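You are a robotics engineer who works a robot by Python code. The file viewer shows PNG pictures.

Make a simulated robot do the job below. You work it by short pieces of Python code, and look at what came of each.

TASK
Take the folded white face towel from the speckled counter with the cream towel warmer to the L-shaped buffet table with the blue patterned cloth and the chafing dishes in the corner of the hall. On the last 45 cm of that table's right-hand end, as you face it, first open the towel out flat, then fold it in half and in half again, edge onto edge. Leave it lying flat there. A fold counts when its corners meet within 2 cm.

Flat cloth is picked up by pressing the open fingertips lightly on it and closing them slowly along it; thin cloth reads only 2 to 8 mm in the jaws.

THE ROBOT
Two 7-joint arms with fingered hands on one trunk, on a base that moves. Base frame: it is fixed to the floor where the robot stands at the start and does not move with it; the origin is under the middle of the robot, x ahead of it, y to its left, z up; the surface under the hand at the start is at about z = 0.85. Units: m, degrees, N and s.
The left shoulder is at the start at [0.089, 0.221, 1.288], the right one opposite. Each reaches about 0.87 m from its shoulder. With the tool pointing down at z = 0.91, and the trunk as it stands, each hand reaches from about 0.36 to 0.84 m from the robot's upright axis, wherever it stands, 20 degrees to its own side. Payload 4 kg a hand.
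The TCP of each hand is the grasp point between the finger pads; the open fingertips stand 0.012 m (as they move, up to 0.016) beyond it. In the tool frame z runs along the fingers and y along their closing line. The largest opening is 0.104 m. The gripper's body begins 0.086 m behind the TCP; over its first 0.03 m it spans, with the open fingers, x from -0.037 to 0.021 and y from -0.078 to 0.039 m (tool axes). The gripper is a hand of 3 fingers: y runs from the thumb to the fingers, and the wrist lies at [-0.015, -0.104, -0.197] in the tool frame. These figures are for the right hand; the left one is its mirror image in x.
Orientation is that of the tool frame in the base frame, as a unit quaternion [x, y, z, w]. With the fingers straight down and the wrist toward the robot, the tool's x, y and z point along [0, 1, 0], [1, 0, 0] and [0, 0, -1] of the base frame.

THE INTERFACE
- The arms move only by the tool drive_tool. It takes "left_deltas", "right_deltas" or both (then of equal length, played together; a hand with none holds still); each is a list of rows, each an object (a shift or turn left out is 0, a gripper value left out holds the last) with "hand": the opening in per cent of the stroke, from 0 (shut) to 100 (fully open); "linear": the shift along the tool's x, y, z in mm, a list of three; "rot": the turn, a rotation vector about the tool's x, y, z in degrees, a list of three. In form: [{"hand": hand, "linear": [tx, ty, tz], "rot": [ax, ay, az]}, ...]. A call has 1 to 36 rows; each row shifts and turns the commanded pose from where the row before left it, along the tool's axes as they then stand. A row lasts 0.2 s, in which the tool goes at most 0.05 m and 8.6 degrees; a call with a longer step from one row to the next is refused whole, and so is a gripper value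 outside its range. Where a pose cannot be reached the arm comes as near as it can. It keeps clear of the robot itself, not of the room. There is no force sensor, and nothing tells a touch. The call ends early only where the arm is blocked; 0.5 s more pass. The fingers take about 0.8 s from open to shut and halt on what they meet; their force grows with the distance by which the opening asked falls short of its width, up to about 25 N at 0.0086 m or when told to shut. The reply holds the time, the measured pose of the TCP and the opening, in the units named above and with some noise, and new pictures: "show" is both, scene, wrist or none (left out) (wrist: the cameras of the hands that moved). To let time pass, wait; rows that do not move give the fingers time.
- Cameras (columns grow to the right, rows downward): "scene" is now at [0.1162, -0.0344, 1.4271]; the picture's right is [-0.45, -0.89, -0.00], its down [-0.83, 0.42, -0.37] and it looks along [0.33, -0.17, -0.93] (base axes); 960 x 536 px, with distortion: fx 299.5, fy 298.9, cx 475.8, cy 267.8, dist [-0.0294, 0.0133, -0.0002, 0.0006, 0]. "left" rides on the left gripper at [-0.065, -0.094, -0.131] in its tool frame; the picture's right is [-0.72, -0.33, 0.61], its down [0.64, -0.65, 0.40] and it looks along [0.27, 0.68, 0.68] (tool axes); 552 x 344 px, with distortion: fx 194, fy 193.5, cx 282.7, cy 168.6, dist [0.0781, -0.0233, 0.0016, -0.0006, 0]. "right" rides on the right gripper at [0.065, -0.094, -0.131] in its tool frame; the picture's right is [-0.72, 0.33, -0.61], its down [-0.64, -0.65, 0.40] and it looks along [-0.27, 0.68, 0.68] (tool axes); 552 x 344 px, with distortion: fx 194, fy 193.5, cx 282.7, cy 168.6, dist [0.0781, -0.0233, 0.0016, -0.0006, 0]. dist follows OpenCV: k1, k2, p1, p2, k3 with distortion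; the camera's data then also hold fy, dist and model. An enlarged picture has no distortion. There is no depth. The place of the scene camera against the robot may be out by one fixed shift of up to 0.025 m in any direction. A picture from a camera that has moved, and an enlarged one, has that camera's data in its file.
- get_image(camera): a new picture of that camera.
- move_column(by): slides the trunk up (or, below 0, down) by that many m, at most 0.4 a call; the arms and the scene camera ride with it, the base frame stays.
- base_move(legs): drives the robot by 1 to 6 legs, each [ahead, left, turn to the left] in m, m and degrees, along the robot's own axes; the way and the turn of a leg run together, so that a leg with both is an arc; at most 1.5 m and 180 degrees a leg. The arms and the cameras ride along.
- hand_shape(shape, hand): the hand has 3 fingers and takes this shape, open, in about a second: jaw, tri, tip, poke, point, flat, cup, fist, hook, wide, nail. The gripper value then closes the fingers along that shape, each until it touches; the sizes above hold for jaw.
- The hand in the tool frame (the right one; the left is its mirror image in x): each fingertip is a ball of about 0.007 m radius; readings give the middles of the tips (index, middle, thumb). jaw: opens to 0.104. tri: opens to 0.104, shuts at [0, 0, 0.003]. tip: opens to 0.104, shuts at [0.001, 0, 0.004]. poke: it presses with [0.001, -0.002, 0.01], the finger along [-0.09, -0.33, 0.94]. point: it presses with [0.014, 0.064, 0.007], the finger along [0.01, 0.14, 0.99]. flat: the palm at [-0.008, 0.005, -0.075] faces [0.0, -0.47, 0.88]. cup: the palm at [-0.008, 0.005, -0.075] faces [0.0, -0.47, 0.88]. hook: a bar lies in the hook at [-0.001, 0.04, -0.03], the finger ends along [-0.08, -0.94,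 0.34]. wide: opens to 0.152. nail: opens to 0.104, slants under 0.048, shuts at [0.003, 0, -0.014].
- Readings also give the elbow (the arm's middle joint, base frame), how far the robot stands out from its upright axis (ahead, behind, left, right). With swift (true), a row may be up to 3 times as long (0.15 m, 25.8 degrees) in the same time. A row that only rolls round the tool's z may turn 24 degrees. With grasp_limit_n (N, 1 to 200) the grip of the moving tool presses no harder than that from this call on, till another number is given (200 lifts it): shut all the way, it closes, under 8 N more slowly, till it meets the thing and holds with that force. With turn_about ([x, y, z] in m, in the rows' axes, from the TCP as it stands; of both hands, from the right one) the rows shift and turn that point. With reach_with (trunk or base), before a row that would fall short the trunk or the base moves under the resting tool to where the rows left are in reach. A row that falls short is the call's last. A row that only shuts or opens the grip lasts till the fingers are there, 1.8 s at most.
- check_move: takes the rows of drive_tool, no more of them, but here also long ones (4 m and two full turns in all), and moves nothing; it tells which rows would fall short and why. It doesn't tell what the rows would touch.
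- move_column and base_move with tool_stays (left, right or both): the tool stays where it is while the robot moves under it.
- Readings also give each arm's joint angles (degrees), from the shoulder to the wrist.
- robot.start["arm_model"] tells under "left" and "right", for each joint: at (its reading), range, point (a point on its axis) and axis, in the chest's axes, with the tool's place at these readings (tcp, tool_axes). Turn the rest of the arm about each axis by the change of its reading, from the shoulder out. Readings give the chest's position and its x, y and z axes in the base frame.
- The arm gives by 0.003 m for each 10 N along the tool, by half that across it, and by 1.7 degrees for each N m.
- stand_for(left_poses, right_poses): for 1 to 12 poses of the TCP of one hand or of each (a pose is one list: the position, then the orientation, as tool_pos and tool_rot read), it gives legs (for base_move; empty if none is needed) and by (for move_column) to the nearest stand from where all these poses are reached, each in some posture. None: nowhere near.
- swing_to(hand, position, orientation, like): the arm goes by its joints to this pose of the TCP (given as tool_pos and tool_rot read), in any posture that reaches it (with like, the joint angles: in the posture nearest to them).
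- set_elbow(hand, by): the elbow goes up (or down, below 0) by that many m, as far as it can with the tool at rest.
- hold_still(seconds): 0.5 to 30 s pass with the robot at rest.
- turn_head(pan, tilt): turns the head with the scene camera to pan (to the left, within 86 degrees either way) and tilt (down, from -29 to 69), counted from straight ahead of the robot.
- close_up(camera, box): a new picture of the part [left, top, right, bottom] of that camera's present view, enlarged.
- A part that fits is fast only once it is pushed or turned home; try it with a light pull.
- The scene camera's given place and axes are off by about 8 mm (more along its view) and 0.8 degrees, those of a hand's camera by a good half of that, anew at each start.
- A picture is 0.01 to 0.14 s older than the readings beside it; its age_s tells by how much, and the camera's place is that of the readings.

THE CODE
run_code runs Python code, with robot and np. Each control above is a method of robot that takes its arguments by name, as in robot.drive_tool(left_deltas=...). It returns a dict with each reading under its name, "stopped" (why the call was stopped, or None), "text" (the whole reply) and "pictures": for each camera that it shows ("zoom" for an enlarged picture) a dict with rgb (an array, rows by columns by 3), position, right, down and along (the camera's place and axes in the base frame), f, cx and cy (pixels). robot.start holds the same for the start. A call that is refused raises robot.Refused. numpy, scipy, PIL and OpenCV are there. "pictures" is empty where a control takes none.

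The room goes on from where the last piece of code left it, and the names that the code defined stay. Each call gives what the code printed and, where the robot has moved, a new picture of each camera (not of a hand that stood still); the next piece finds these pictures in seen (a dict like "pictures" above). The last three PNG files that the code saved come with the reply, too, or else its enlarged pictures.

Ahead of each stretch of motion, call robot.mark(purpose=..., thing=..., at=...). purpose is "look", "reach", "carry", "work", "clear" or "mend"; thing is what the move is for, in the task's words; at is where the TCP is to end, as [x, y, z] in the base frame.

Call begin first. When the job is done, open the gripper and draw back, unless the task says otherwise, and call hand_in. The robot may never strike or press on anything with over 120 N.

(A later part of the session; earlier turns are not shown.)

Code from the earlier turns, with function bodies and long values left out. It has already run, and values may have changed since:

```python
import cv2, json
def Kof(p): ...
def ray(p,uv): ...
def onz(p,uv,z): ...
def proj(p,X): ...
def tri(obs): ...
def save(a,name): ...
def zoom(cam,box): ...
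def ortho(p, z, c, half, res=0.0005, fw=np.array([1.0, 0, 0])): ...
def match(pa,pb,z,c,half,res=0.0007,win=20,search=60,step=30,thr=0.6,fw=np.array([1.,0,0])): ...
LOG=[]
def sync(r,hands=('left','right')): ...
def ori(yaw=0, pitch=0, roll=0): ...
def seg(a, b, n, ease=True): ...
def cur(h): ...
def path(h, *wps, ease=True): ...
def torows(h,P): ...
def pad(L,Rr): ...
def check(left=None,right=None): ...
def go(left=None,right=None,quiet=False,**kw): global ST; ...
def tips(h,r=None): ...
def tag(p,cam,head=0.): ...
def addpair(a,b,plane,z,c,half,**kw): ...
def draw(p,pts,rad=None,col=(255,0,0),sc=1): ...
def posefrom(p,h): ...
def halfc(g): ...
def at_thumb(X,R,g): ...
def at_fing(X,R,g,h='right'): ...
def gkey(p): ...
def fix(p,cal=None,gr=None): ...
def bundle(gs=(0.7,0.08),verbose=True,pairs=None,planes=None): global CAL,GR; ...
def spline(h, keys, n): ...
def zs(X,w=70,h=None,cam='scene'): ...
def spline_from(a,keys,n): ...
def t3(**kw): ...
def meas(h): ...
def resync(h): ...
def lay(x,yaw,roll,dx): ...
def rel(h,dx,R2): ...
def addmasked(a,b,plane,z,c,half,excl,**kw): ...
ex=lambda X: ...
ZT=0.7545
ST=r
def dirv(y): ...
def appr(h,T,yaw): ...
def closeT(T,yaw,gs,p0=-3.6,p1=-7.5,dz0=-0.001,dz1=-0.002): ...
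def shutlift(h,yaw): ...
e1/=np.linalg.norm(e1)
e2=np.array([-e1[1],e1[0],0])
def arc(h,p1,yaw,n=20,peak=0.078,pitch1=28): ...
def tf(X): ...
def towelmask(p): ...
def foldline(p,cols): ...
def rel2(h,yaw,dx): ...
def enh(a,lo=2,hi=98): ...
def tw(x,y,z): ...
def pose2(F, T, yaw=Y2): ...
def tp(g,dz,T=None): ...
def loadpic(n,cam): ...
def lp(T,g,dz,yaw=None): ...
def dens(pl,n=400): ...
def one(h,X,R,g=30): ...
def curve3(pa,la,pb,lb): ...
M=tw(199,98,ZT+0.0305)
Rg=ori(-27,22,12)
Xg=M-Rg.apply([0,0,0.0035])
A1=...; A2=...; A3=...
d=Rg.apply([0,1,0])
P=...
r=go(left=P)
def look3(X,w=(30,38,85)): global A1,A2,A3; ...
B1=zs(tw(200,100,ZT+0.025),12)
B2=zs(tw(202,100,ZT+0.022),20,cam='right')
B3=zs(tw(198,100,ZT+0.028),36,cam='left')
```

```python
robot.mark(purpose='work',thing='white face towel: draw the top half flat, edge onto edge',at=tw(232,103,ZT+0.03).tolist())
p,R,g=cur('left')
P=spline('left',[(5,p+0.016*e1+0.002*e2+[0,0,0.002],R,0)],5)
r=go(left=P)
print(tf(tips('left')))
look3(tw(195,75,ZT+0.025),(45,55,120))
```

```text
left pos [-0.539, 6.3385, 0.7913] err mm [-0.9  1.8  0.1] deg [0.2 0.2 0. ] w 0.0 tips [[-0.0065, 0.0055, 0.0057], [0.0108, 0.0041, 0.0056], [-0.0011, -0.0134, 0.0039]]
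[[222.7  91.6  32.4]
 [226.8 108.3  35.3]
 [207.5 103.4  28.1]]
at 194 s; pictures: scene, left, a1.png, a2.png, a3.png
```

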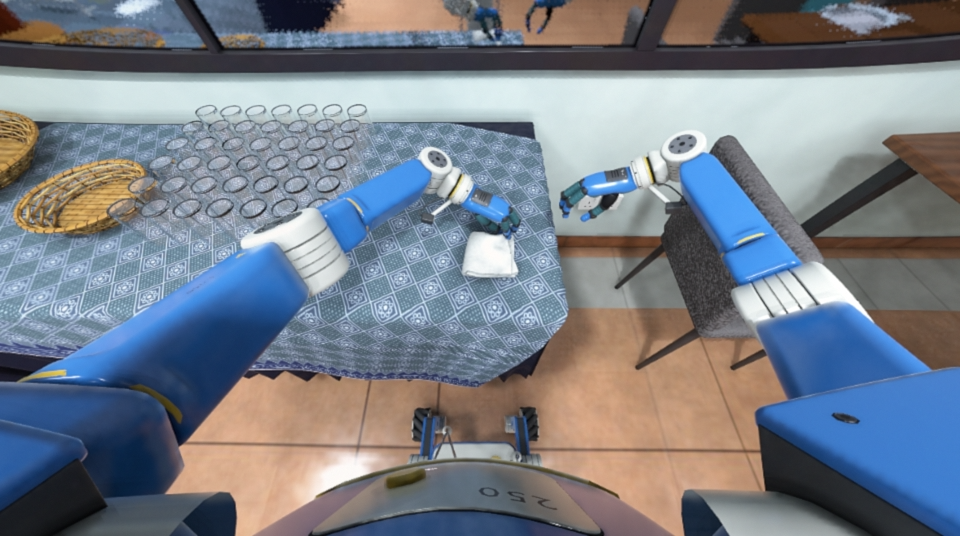

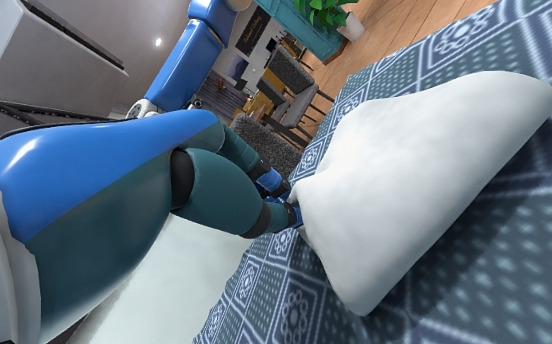

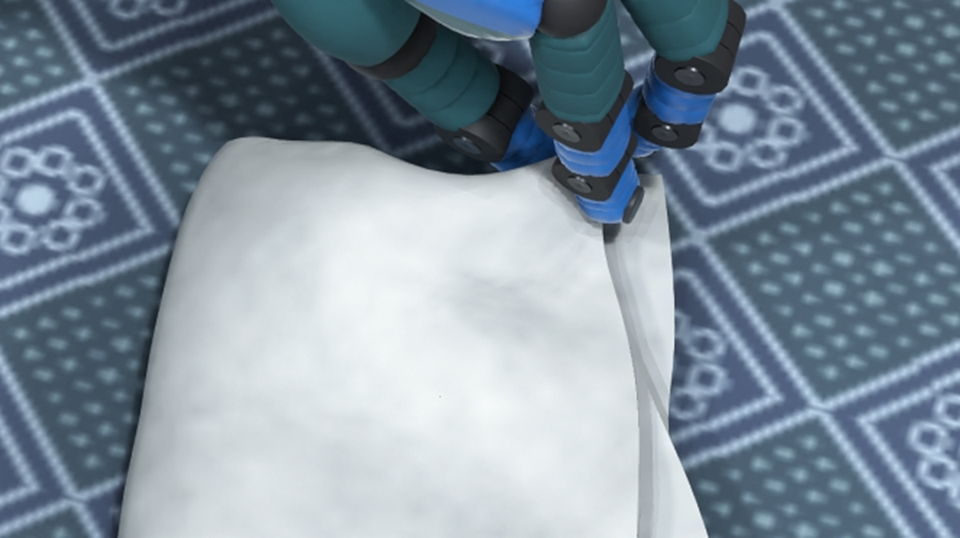

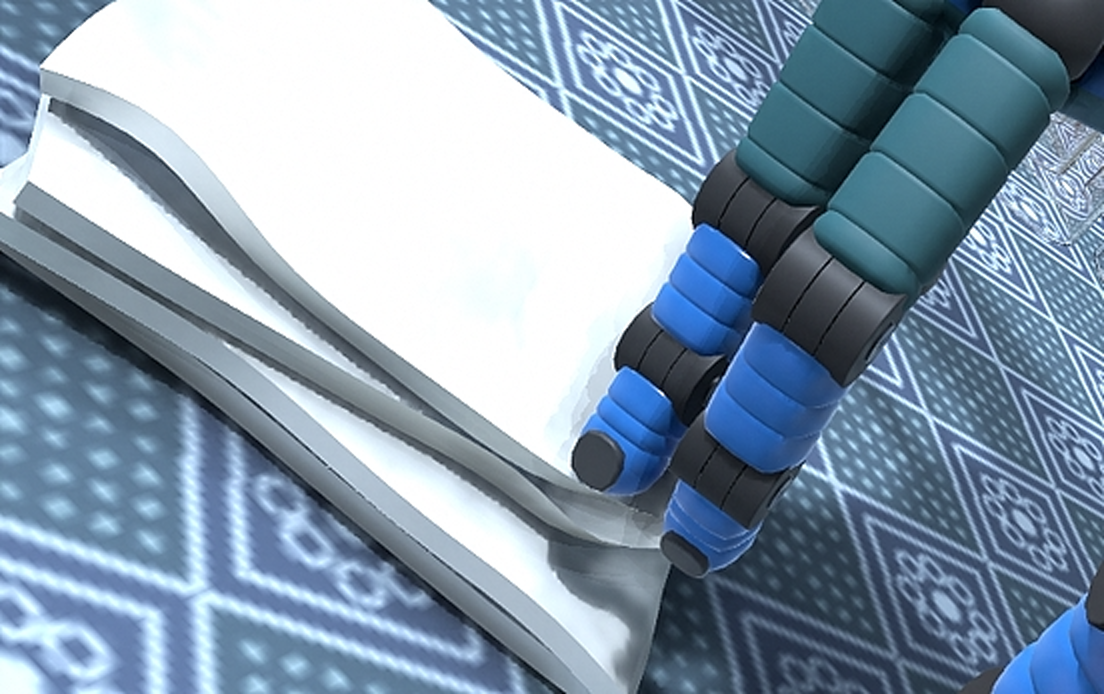

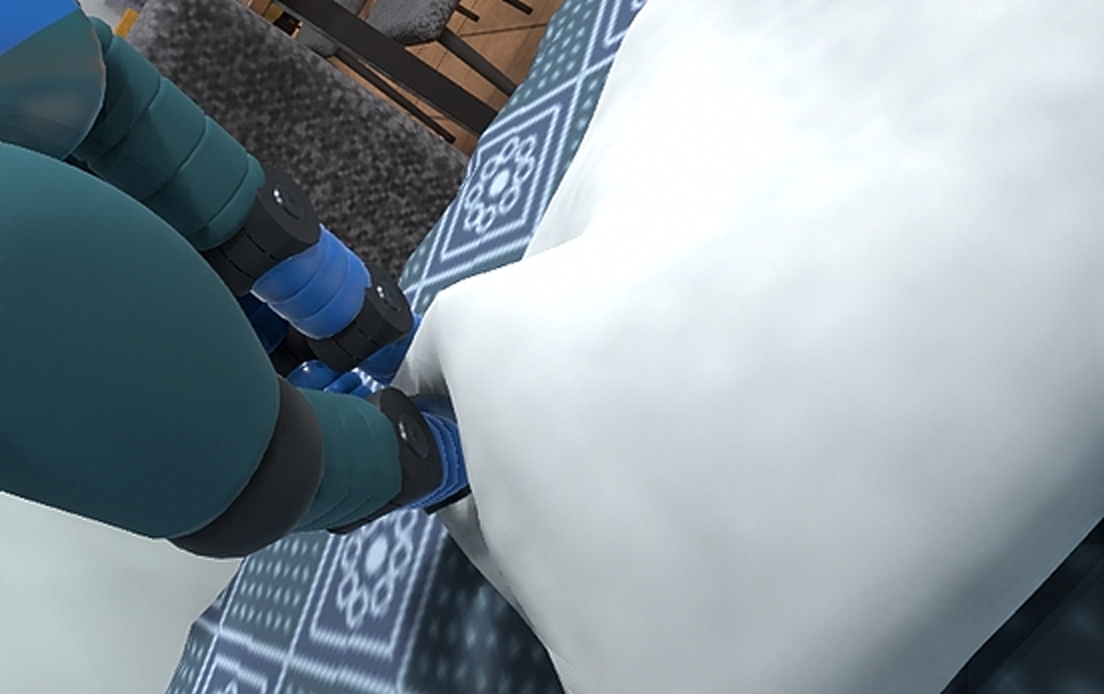

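```python
p,R,g=cur('left')
P=spline('left',[(5,p+0.014*e1+0.004*e2+[0,0,-0.002],R,0)],5)
r=go(left=P)
print(tf(tips('left')))
look3(tw(190,58,ZT+0.02),(55,66,150))
```

```text
left pos [-0.5229, 6.3389, 0.7899] err mm [ 1.  -0.8  0.7] deg [0.2 0.2 0. ] w 0.0 tips [[-0.0065, 0.0055, 0.0057], [0.0108, 0.0041, 0.0056], [-0.0011, -0.0134, 0.0039]]
[[238.8  93.2  31. ]
 [242.9 109.8  33.9]
 [223.5 105.   26.7]]
at 196 s; pictures: scene, left, a1.png, a2.png, a3.png
```

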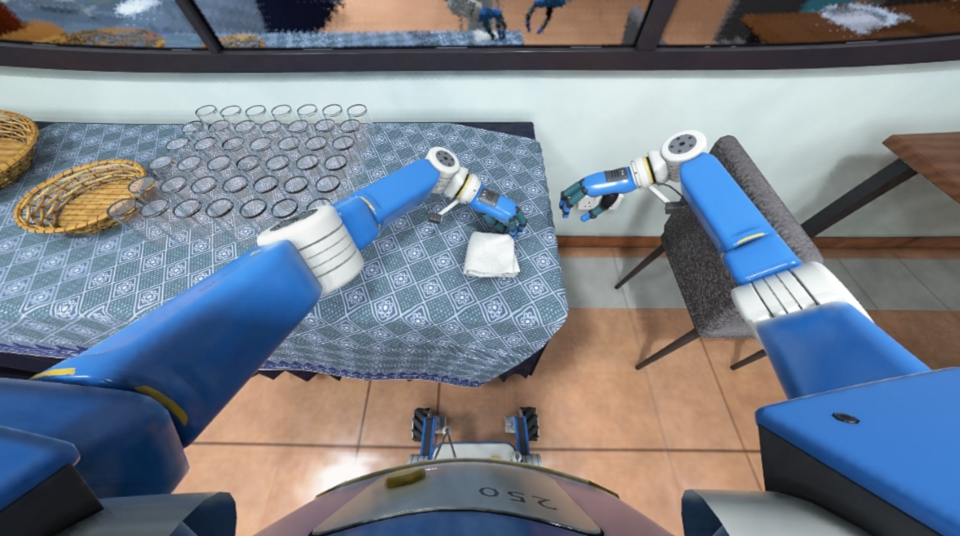

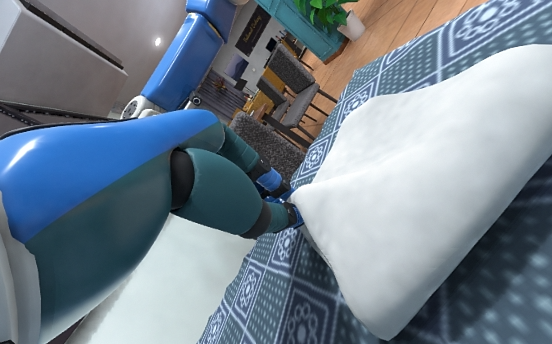

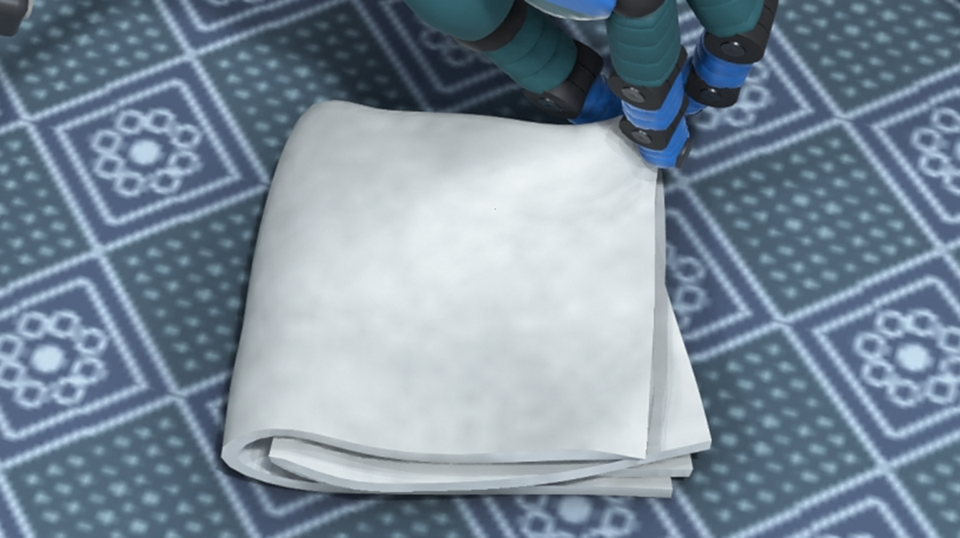

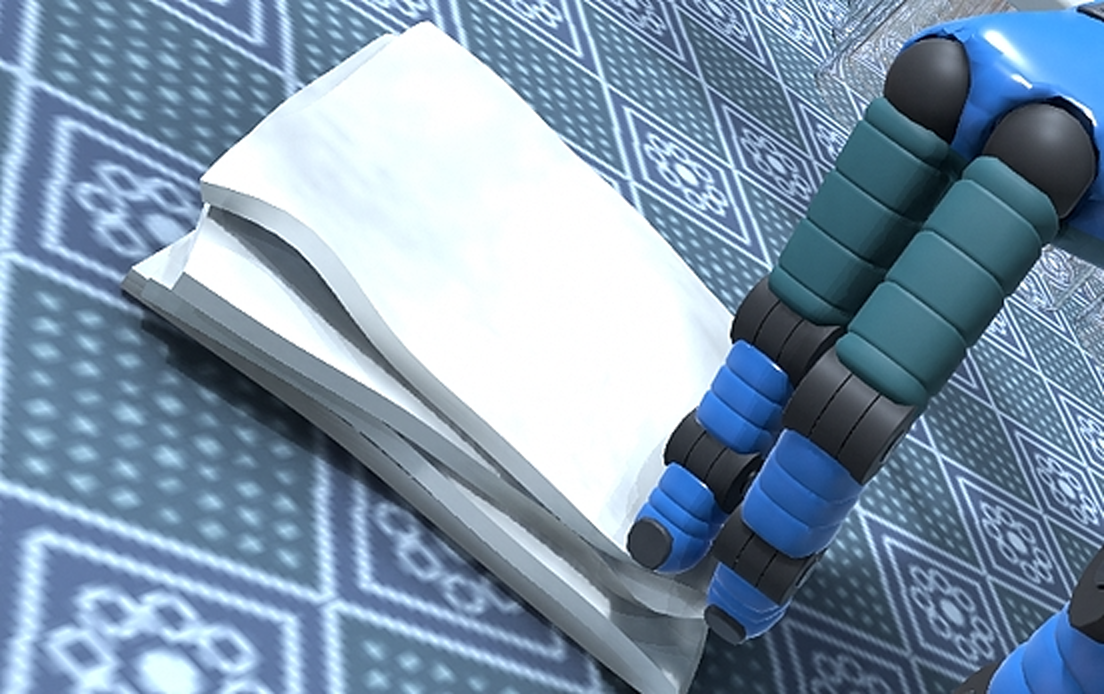

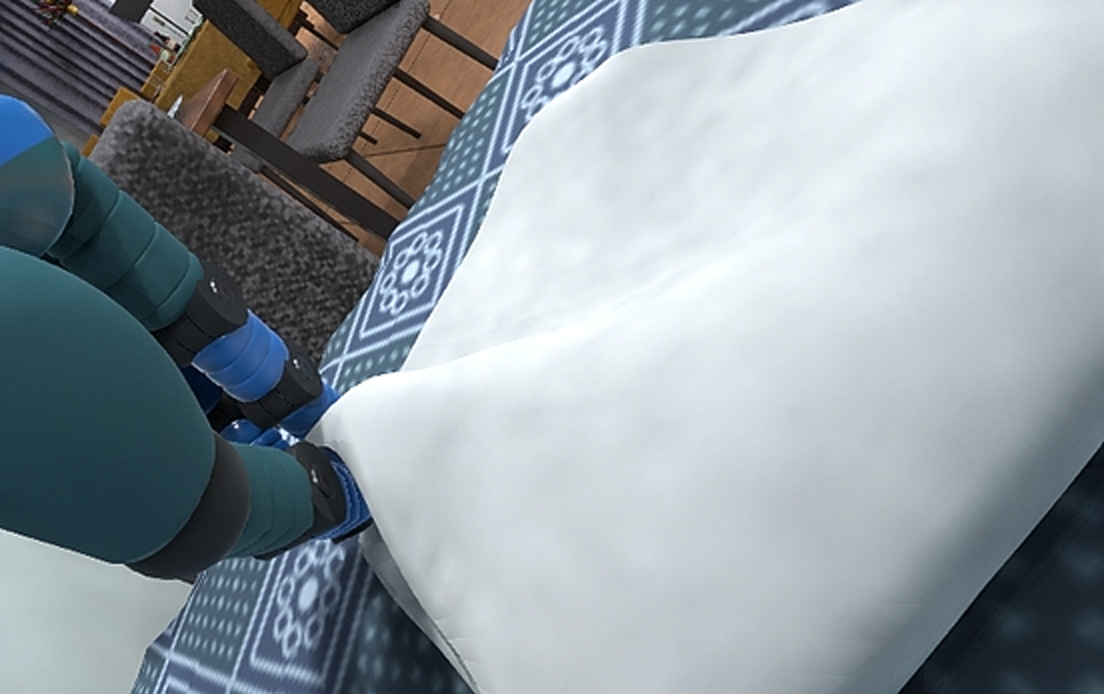

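```python
def corners(d):
    C={k:t3(**v) for k,v in d.items()}
    for k,v in C.items(): print(k,tf(v[0])[0],v[1])
    ks=[k for k in C if k[0]=='L']
    for i in range(len(ks)):
        for j in range(i+1,len(ks)):
            e=(C[ks[i]][0]-C[ks[j]][0])*1e3;print(' ',ks[i],ks[j],np.linalg.norm(e[:2]).round(1),np.linalg.norm(e).round(1),end=';')
    print();return C
C=corners(dict(L4=dict(A1=[645,457],A2=[201/2,181/2]),L3=dict(A1=[711,441],A2=[184/2,272/2]),L2=dict(A1=[692,470],A2=[150/2,281/2]),L1=dict(A1=[672,491],A2=[133/2,266/2])))
print('L4 edge',curve3(A1,[[648,420],[652,370],[654,320],[655,270],[655,220],[657,175]],A2,np.array([[201,181],[250,196],[300,218],[345,272],[390,335],[450,395],[520,460],[580,520],[625,555]])/2))
print('far ridge',curve3(A1,[[330,101],[370,108],[420,112],[470,115],[520,120],[570,124],[610,119]],A3,np.array([[480,694],[440,620],[400,560],[370,505],[345,455],[320,430]])/2))
B1=zs(tw(150,0,ZT+0.015),22);save(B1['rgb'],'b1.png')
```

```text
L4 [232.   -0.4  22.8] [0.5 0.5]
L3 [249.6   8.5  17.8] [0.2 0.2]
L2 [245.5   4.3   9.7] [0.2 0.2]
L1 [240.4  -0.3   6.6] [0. 0.]
  L4 L3 19.7 20.3;  L4 L2 14.3 19.3;  L4 L1 8.4 18.3;  L3 L2 5.9 10.0;  L3 L1 12.7 17.0;  L2 L1 6.8 7.5;
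L4 edge [[232.3   8.5  27.3   0. ]
 [233.3  23.3  28.2   0. ]
 [234.5  42.1  23.7   0. ]
 [235.   58.9  22.7   0. ]
 [235.3  76.6  21.2   0. ]
 [236.   91.4  21.8   0.2]]
far ridge [[145.6  98.8  41.    0.8]
 [156.1 103.9  31.2   0.1]
 [169.9 100.9  33.9   0. ]
 [183.7  99.1  35.6   0. ]
 [197.2  93.9  40.8   0. ]
 [210.8  94.1  39.7   0. ]
 [221.5  96.   38.4   1. ]]
at 196 s; pictures: b1.png
```

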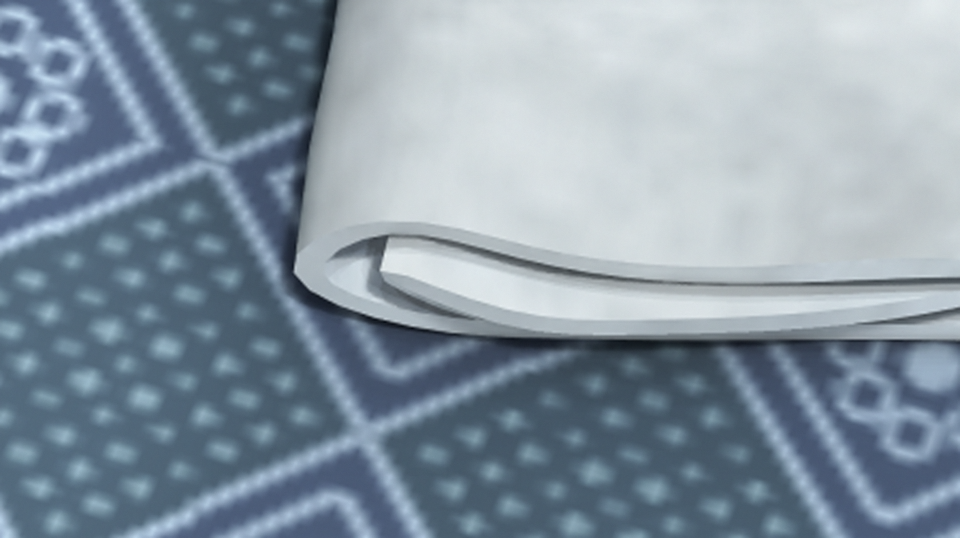

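```python
robot.mark(purpose='clear',thing='white face towel',at=tw(225,125,ZT+0.085).tolist())
p,R,g=cur('left');T=p+R.apply([0,-0.0134,0.003])
P=[(at_thumb(T+dd,R,gg),R,gg) for gg,dd in[(13,np.zeros(3)),(22,0.001*e2+[0,0,-0.001]),(28,0.004*e2+[0,0,-0.003])]]
q=P[-1][0];print(tf(q))
P+=spline_from(P[-1],[(4,q+0.02*e2+0.001*e1+[0,0,0.001],R,28),(7,q+0.027*e2-0.004*e1+[0,0,0.025],ori(-18,16,12),28),(11,tw(220,112,ZT+0.09),ori(-6,6,8),28)],11)
r=check(left=P)
if 'every row' in r['text']:
    r=go(left=P)
    look3(tw(188,56,ZT+0.02),(55,66,110))
```

```text
[[240.  102.6  34.9]]
left hand would fall short: row 5, 6, 7 (row 5: the arm is stretched; short by 0.003 m and 0.0 degrees; another posture of the arm reaches the last pose; with reach_with the robot looks for a place from which the rows are in reach)
left fingertips at the last pose, as now bent (base frame): [[-0.531, 6.345, 0.839], [-0.53, 6.363, 0.842], [-0.548, 6.353, 0.839]]
at 196 s; pictures: scene
```

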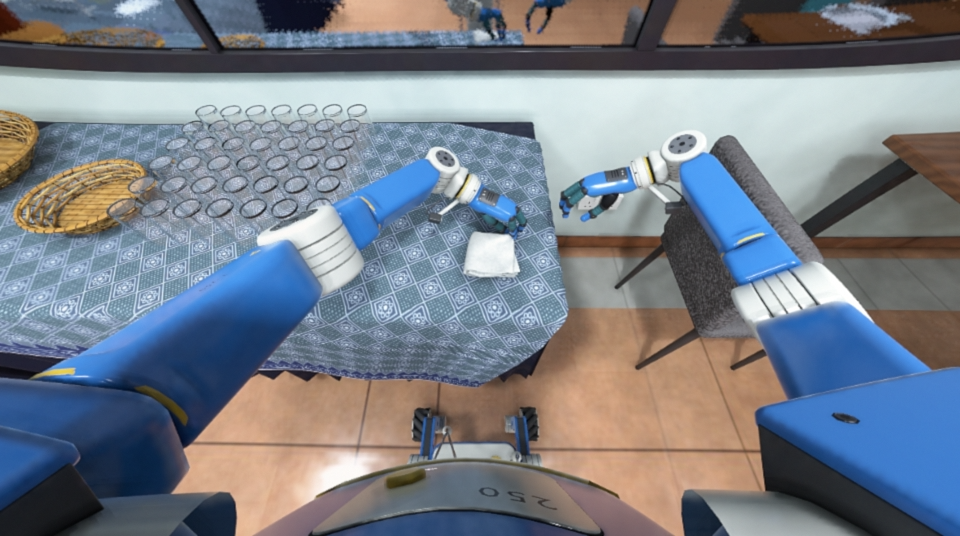

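```python
P=[(at_thumb(T+dd,Rr,gg),Rr,gg) for gg,dd,Rr in[(13,np.zeros(3),R),(22,0.001*e2+[0,0,-0.001],R),(28,0.004*e2+[0,0,-0.003],ori(-25,22,12))]]
Ra=ori(-16,22,15);Rb=ori(-12,16,15)
P+=spline_from(P[-1],[(4,at_thumb(T+0.023*e2+0.001*e1+[0,0,-0.002],Ra,28),Ra,28),(7,at_thumb(T+0.029*e2-0.003*e1+[0,0,0.024],Rb,28),Rb,28),(11,tw(220,112,ZT+0.09),ori(-6,6,8),28)],11)
r=check(left=P)
if 'every row' in r['text']:
    r=go(left=P)
    look3(tw(188,56,ZT+0.02),(55,66,110))
```

```text
every row is in reach
left fingertips at the last pose, as now bent (base frame): [[-0.531, 6.345, 0.839], [-0.53, 6.363, 0.842], [-0.548, 6.352, 0.839]]
left pos [-0.5351, 6.3519, 0.845] err mm [0.7 1.  0.5] deg [ 0.  -0.   0.3] w 0.0285 tips [[-0.0062, 0.022, 0.0046], [0.0111, 0.0217, 0.0039], [-0.0005, -0.0221, 0.003]]
at 200 s; pictures: scene, left, a1.png, a2.png, a3.png
```

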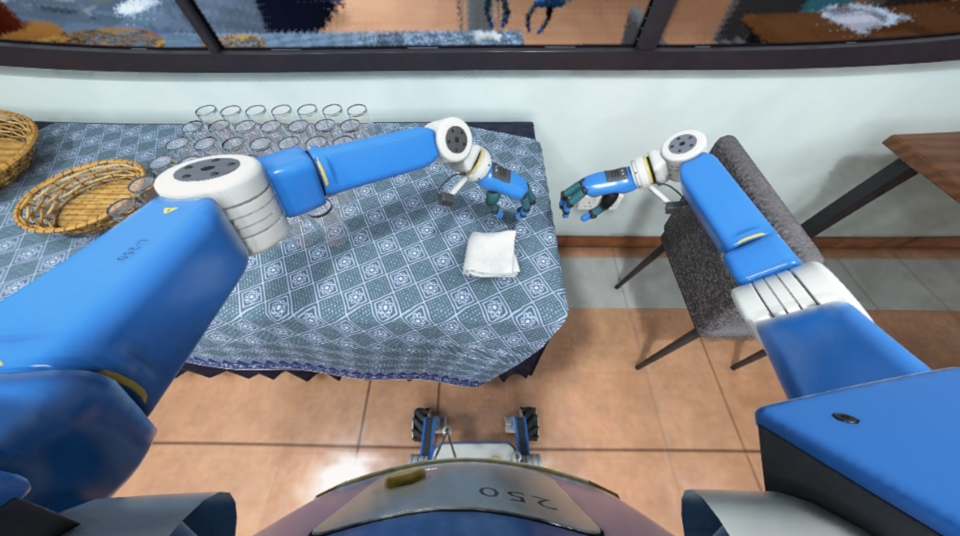

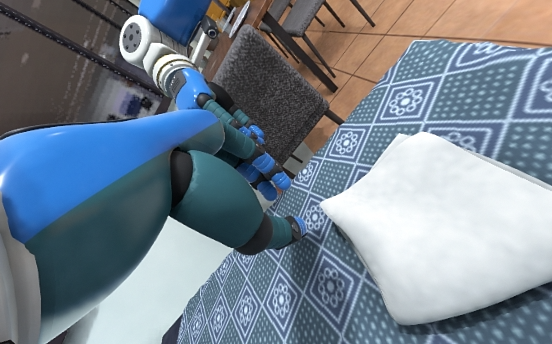

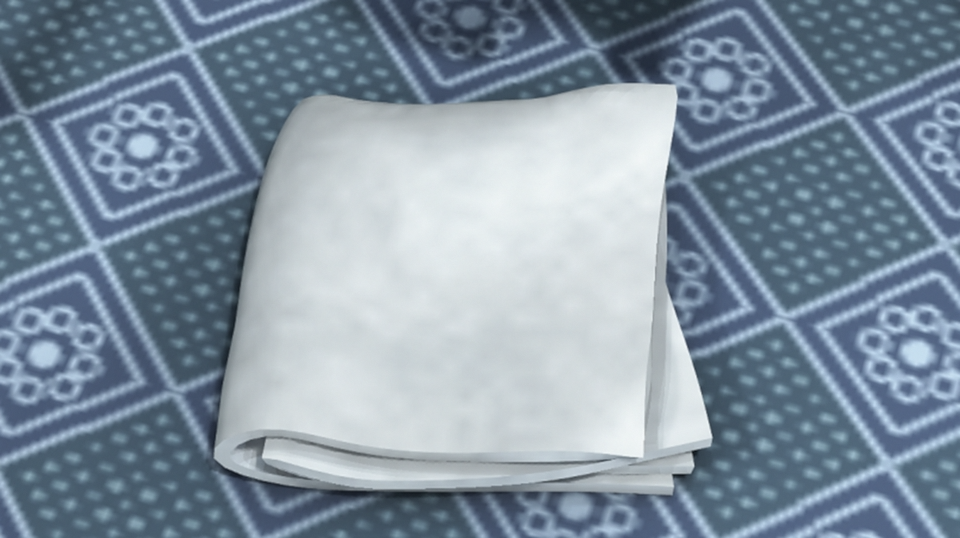

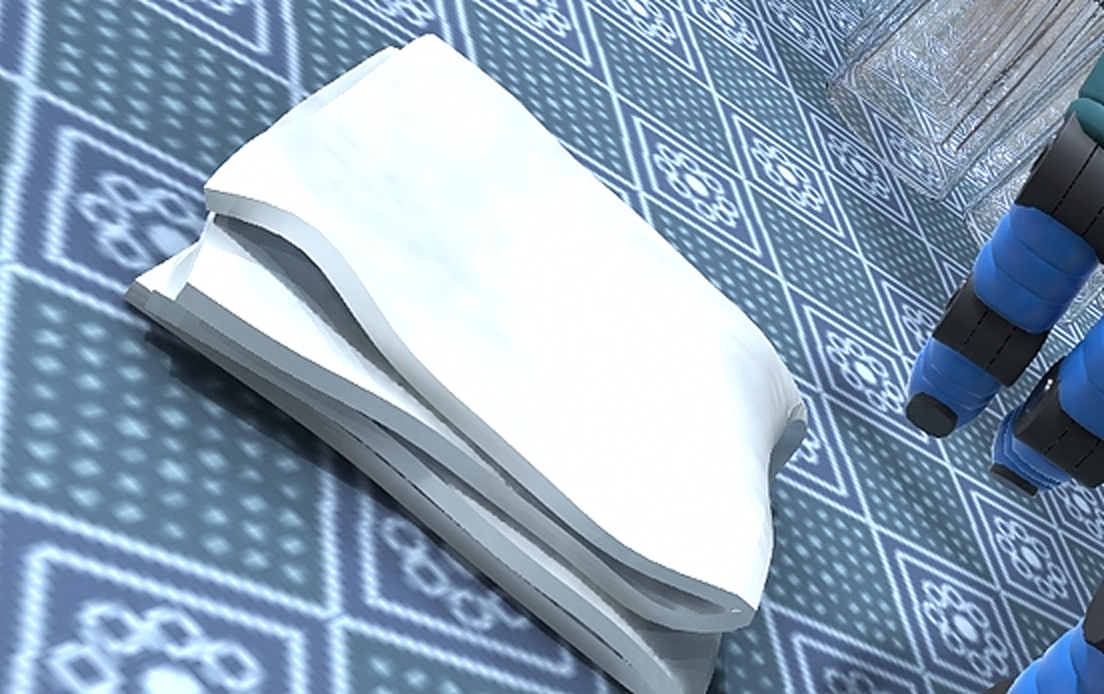

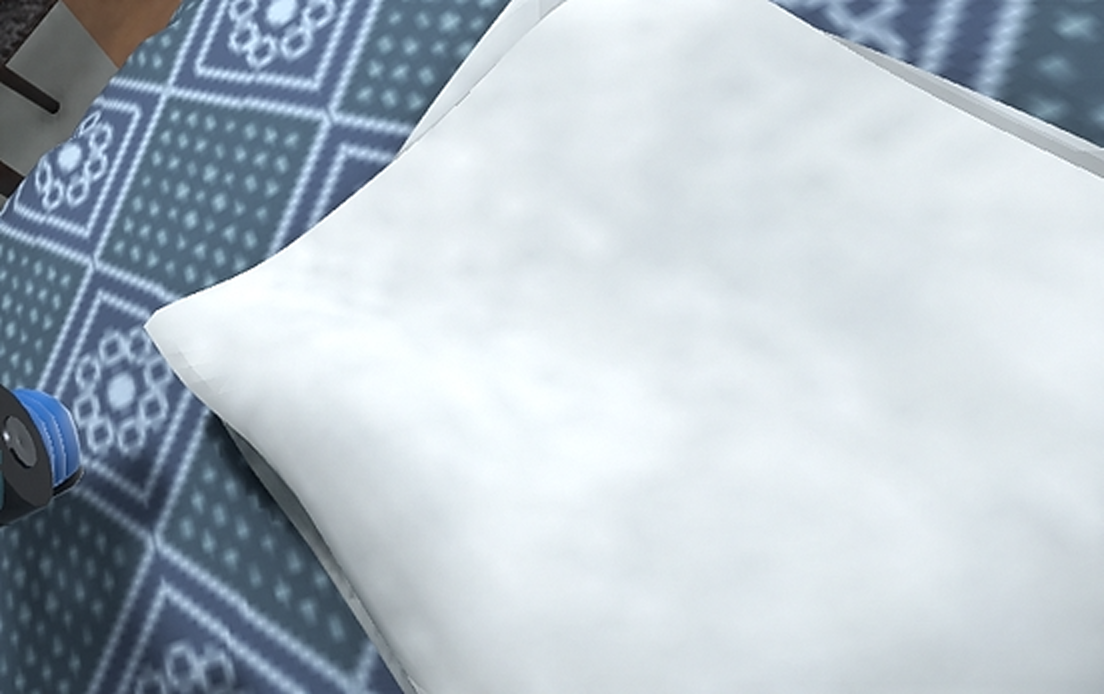

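```python
C=corners(dict(L4=dict(A1=[643,456],A2=[205/2,188/2]),L3=dict(A1=[712,437],A2=[186/2,283/2]),L2=dict(A1=[694,466],A2=[152/2,290/2]),L1=dict(A1=[673,487],A2=[136/2,277/2]),topfar=dict(A1=[677,86],A2=[755/2,610/2],A3=[146/2,325/2]),spinefar=dict(A1=[312,96],A2=[805/2,412/2]),spinenear=dict(A1=[268,429],A2=[431/2,33/2]),inner=dict(A1=[263,457],A2=[389/2,45/2])))
print('L4 edge',curve3(A1,[[647,410],[651,360],[654,310],[657,260],[661,210],[668,160],[674,120]],A2,np.array([[205,188],[250,200],[300,220],[345,275],[390,345],[450,400],[520,465],[580,515],[640,553],[700,580],[745,600]])/2))
print('far ridge',curve3(A1,[[400,104],[450,104],[500,102],[550,96],[590,88],[630,84]],A3,np.array([[415,692],[370,620],[330,550],[295,490],[255,445],[215,410],[180,375],[150,335]])/2))
B2=zs(tw(232,108,ZT+0.018),26,cam='right');B3=zs(tw(160,100,ZT+0.02),110,cam='left');B1=zs(tw(215,5,ZT+0.015),22)
save(B1['rgb'],'b1.png');save(cv2.resize(B2['rgb'],None,fx=2,fy=2,interpolation=cv2.INTER_CUBIC),'b2.png');save(cv2.resize(B3['rgb'],None,fx=2,fy=2,interpolation=cv2.INTER_CUBIC),'b3.png')
```

```text
L4 [231.   -1.   22.5] [0.4 0.4]
L3 [249.3   8.5  17.6] [0.5 0.5]
L2 [245.4   4.2  10. ] [0.4 0.4]
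L1 [240.2  -0.2   6.5] [0.2 0.2]
topfar [239.1 111.6  32.7] [0.9 0.6 0.9]
spinefar [140.  107.3  27.3] [0.5 0.5]
spinenear [135.5  -3.4  32.1] [0.2 0.2]
inner [134.6  -7.9  24. ] [1.2 1.2]
  L4 L3 20.6 21.2;  L4 L2 15.3 19.8;  L4 L1 9.2 18.5;  L3 L2 5.8 9.6;  L3 L1 12.6 16.8;  L2 L1 6.8 7.6;
L4 edge [[231.4   9.7  28.3   0. ]
 [232.7  25.9  26.8   0. ]
 [234.   44.   23.1   0. ]
 [235.   60.5  22.7   0. ]
 [236.2  76.6  23.2   0.1]
 [237.9  91.1  26.5   0. ]
 [239.3 101.5  30.9   0. ]]
far ridge [[164.4 105.3  28.6   0. ]
 [178.1 104.   31.    0. ]
 [191.6 102.   35.3   0. ]
 [205.2 105.2  34.7   0. ]
 [216.1 108.5  34.8   0. ]
 [227.1 111.   34.    0. ]]
at 200 s; pictures: b1.png, b2.png, b3.png
```

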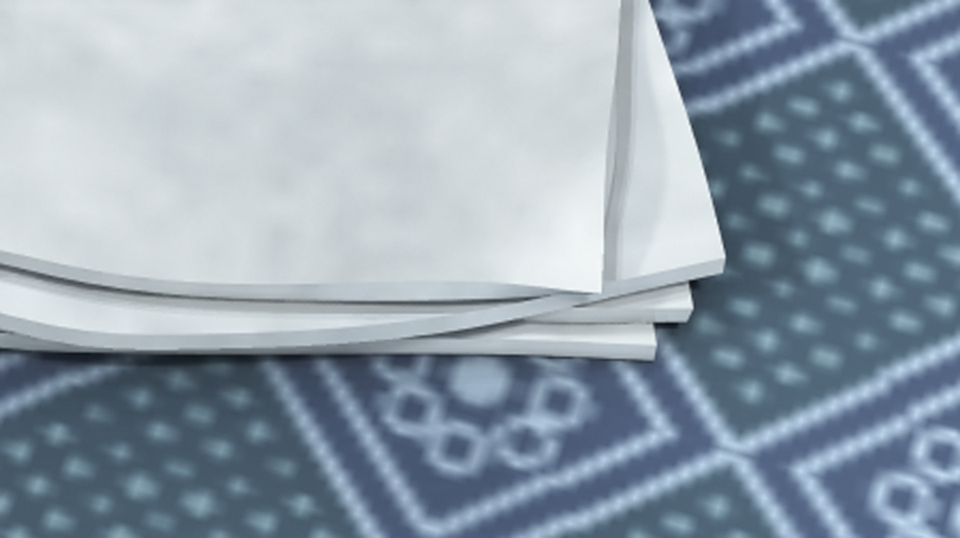

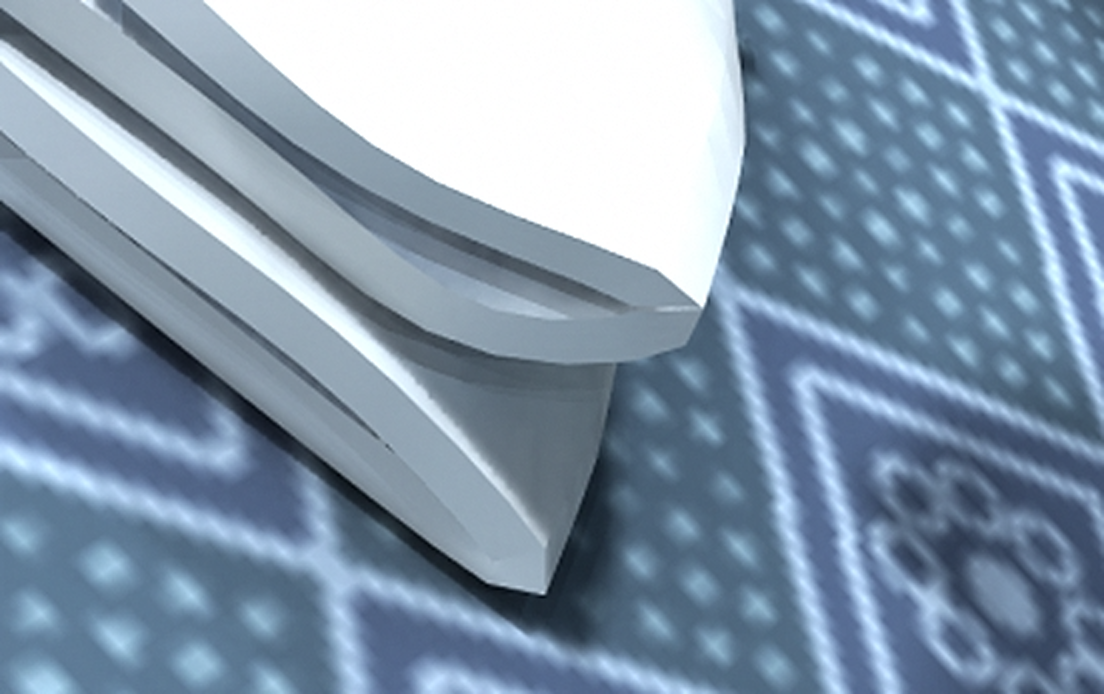

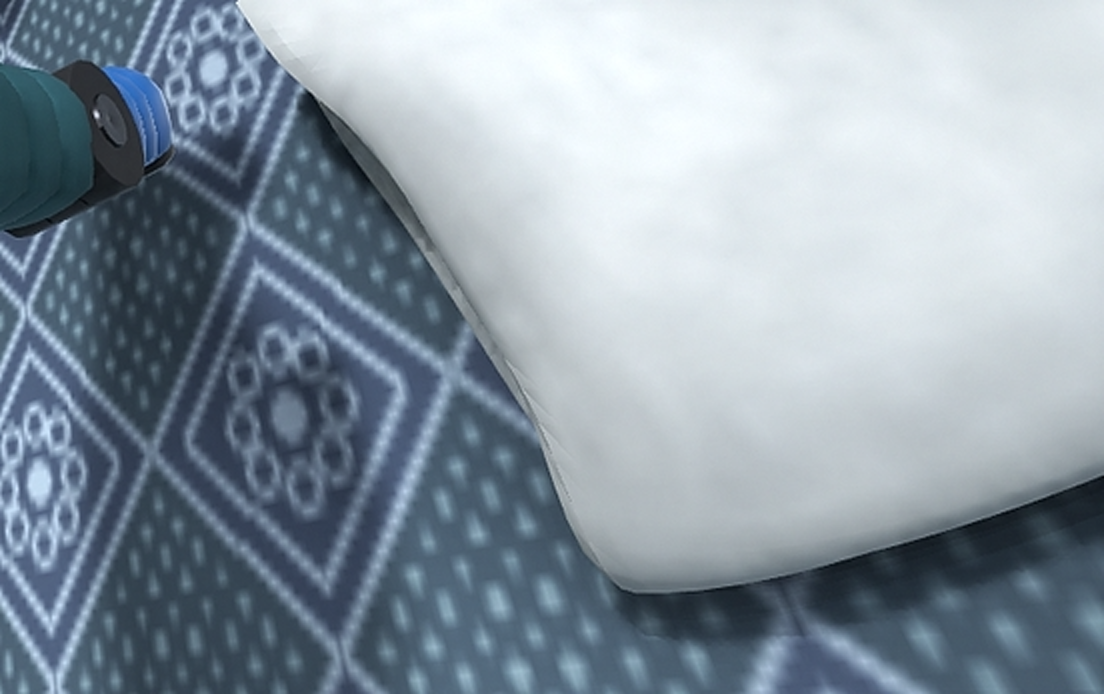

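```python
resync('left')
Y3=85.9
robot.mark(purpose='reach',thing='white face towel: top near corner',at=tw(218,10,ZT+0.028).tolist())
P=spline('left',[(7,tw(218,55,ZT+0.088),ori(43,3,4),27),(13,tw(219,6,ZT+0.062),ori(Y3,2),26)],13)
print([np.round(np.linalg.norm(w['rot']),1) for w in torows('left',P)])
r=check(left=P)
if 'every row' in r['text']:
    r=go(left=P)
    print(tf(tips('left')))
    look3(tw(205,5,ZT+0.02),(30,42,90))
```

```text
left offset [0.4 1.5 0.2]
[np.float64(7.0), np.float64(7.0), np.float64(7.0), np.float64(7.0), np.float64(7.0), np.float64(7.0), np.float64(7.0), np.float64(7.2), np.float64(7.2), np.float64(7.2), np.float64(7.2), np.float64(7.2), np.float64(7.2)]
every row is in reach
left fingertips at the last pose, as now bent (base frame): [[-0.537, 6.266, 0.813], [-0.554, 6.267, 0.813], [-0.546, 6.223, 0.813]]
left pos [-0.5454, 6.2449, 0.816] err mm [-1.  -0.4 -0.5] deg [-0.2  0.1  0.2] w 0.0278 tips [[-0.0064, 0.0197, 0.0044], [0.0115, 0.0215, 0.0033], [-0.0005, -0.0214, 0.0036]]
[[224.3  25.4  57.7]
 [206.4  27.1  58.9]
 [218.6 -15.7  57.2]]
at 203 s; pictures: scene, left, a1.png, a2.png, a3.png
```

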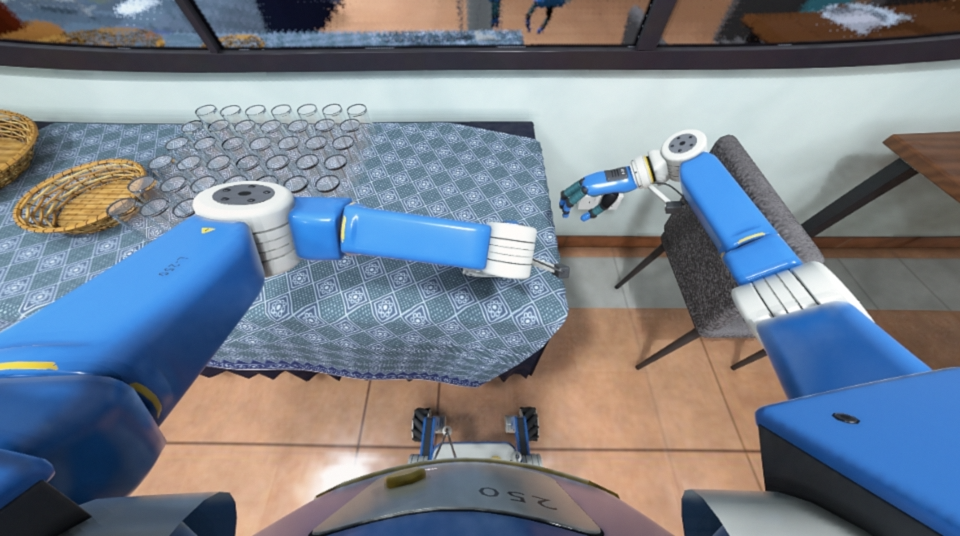

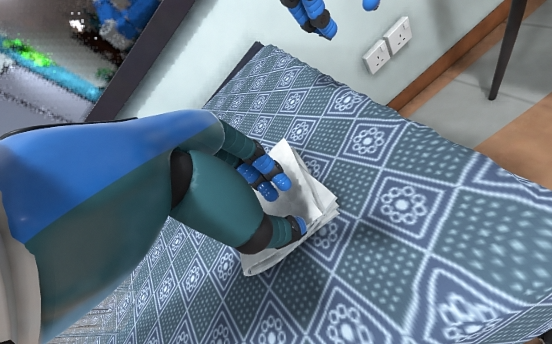

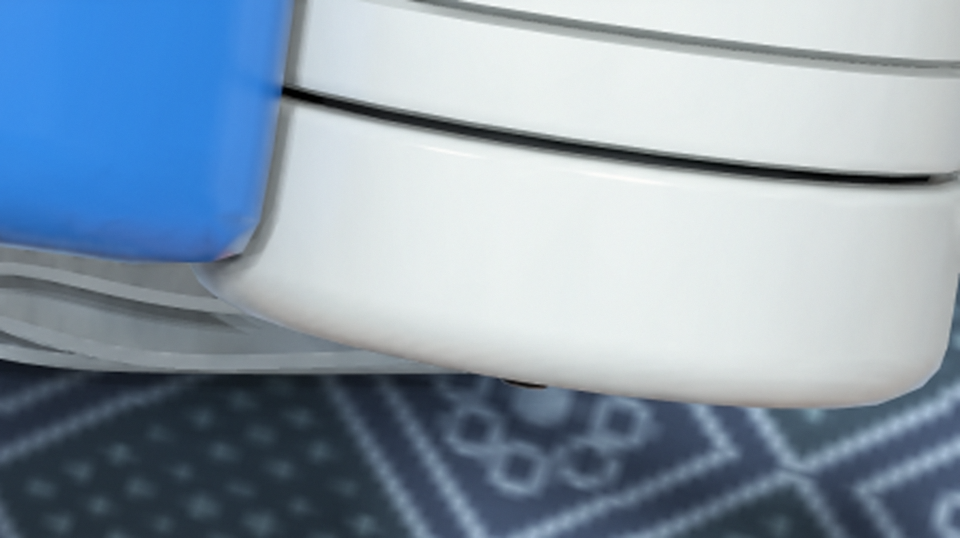

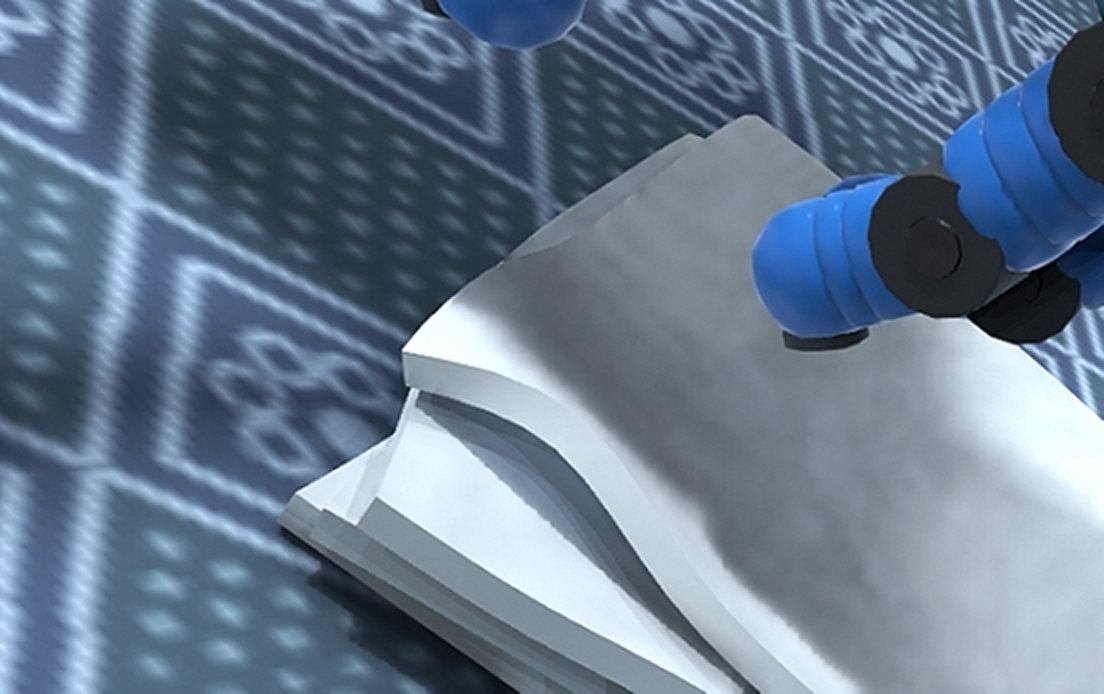

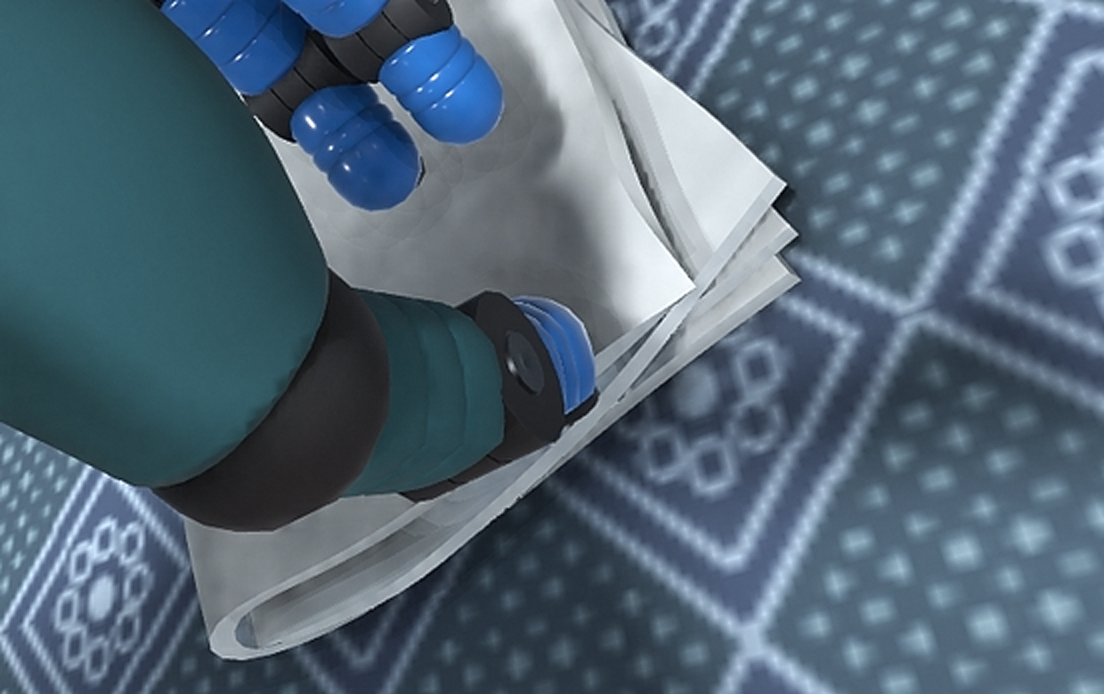

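```python
print('L4 near',curve3(B1,[[600,292],[560,289],[520,286],[480,283]],A3,np.array([[695,286],[660,312],[630,334],[597,353]])/2))
print('L3 near',curve3(B1,[[660,272],[600,287],[540,301],[480,315],[420,326]],A3,np.array([[780,181],[740,222],[700,268],[660,325],[625,372],[590,410],[550,445]])/2))
C=corners(dict(L4=dict(A2=[403/2,350/2],A3=[695/2,286/2]),L3=dict(A2=[378/2,499/2],A3=[780/2,181/2]),L2=dict(A2=[325/2,510/2],A3=[790/2,228/2]),L1=dict(A2=[297/2,492/2],A3=[793/2,272/2])))
B3=zs(tw(222,0,ZT+0.018),32,cam='left');save(cv2.resize(B3['rgb'],None,fx=2,fy=2,interpolation=cv2.INTER_CUBIC),'b3.png')
```

```text
L4 near [[230.3  -3.6  27.1   0. ]
 [224.3  -6.   31.4   0. ]
 [218.9  -4.6  29.5   0. ]
 [213.6  -1.3  24.3   0. ]]
L3 near [[241.1  12.8   6.1   0. ]
 [230.8   0.4  21.8   0. ]
 [222.6  -0.1  18.1   0. ]
 [214.1  -2.1  16.9   0. ]
 [205.6  -4.6  17.6   0.2]]
L4 [231.5  -1.4  22.9] [0.1 0.1]
L3 [249.2   7.8  17.2] [0.5 0.5]
L2 [245.4   4.   10.1] [0. 0.]
L1 [241.2  -0.2   6.8] [0.2 0.2]
  L4 L3 20.0 20.8;  L4 L2 14.9 19.7;  L4 L1 9.8 18.9;  L3 L2 5.4 9.0;  L3 L1 11.4 15.4;  L2 L1 5.9 6.8;
at 203 s; pictures: b3.png
```

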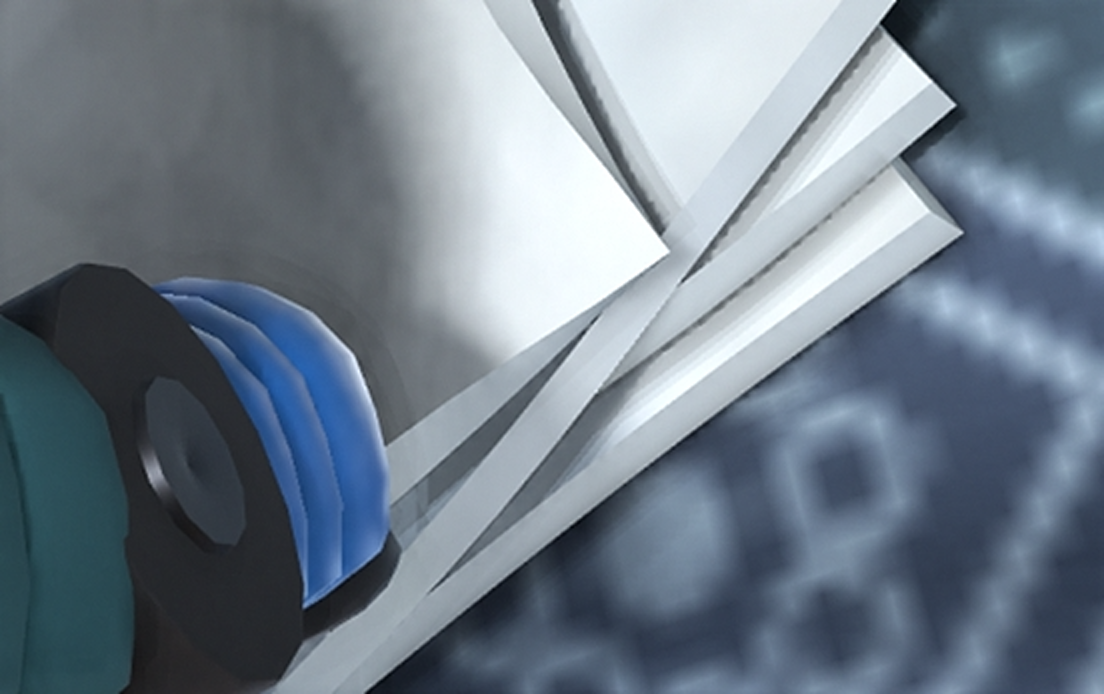

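```python
resync('left')
def fp(F,g,dz):
    c=2*halfc(g);R=ori(Y3,-np.degrees(np.arcsin((dz-0.001)/c)));return (at_fing(F,R,g,'left'),R,g)
F6=tw(215.5,27.5,ZT+0.0265)
a0=fp(F6,26,-0.0048)
P=spline('left',[(4,a0[0]+[0,0,0.006],a0[1],26),(6,a0[0],a0[1],26)],6)
r=go(left=P,grasp_limit_n=4)
print(tf(tips('left')))
def look2(X,w=(38,60)):
    global A2,A3
    A2=zs(X,w[0],cam='right');A3=zs(X,w[1],cam='left')
    save(cv2.resize(A2['rgb'],None,fx=2,fy=2,interpolation=cv2.INTER_CUBIC),'a2.png');save(cv2.resize(A3['rgb'],None,fx=2,fy=2,interpolation=cv2.INTER_CUBIC),'a3.png')
look2(tw(225,8,ZT+0.022),(30,55))
```

```text
left offset [-0.8  0.2 -0.9]
left pos [-0.5442, 6.2447, 0.7814] err mm [ 1.1 -1.3 -0.7] deg [-0.1 -0.1  0.1] w 0.0278 tips [[-0.0064, 0.0197, 0.0044], [0.0115, 0.0215, 0.0033], [-0.0005, -0.0214, 0.0036]]
[[225.6  25.6  25.2]
 [207.7  27.2  26.5]
 [219.8 -15.3  20.4]]
at 205 s; pictures: scene, left, a2.png, a3.png
```

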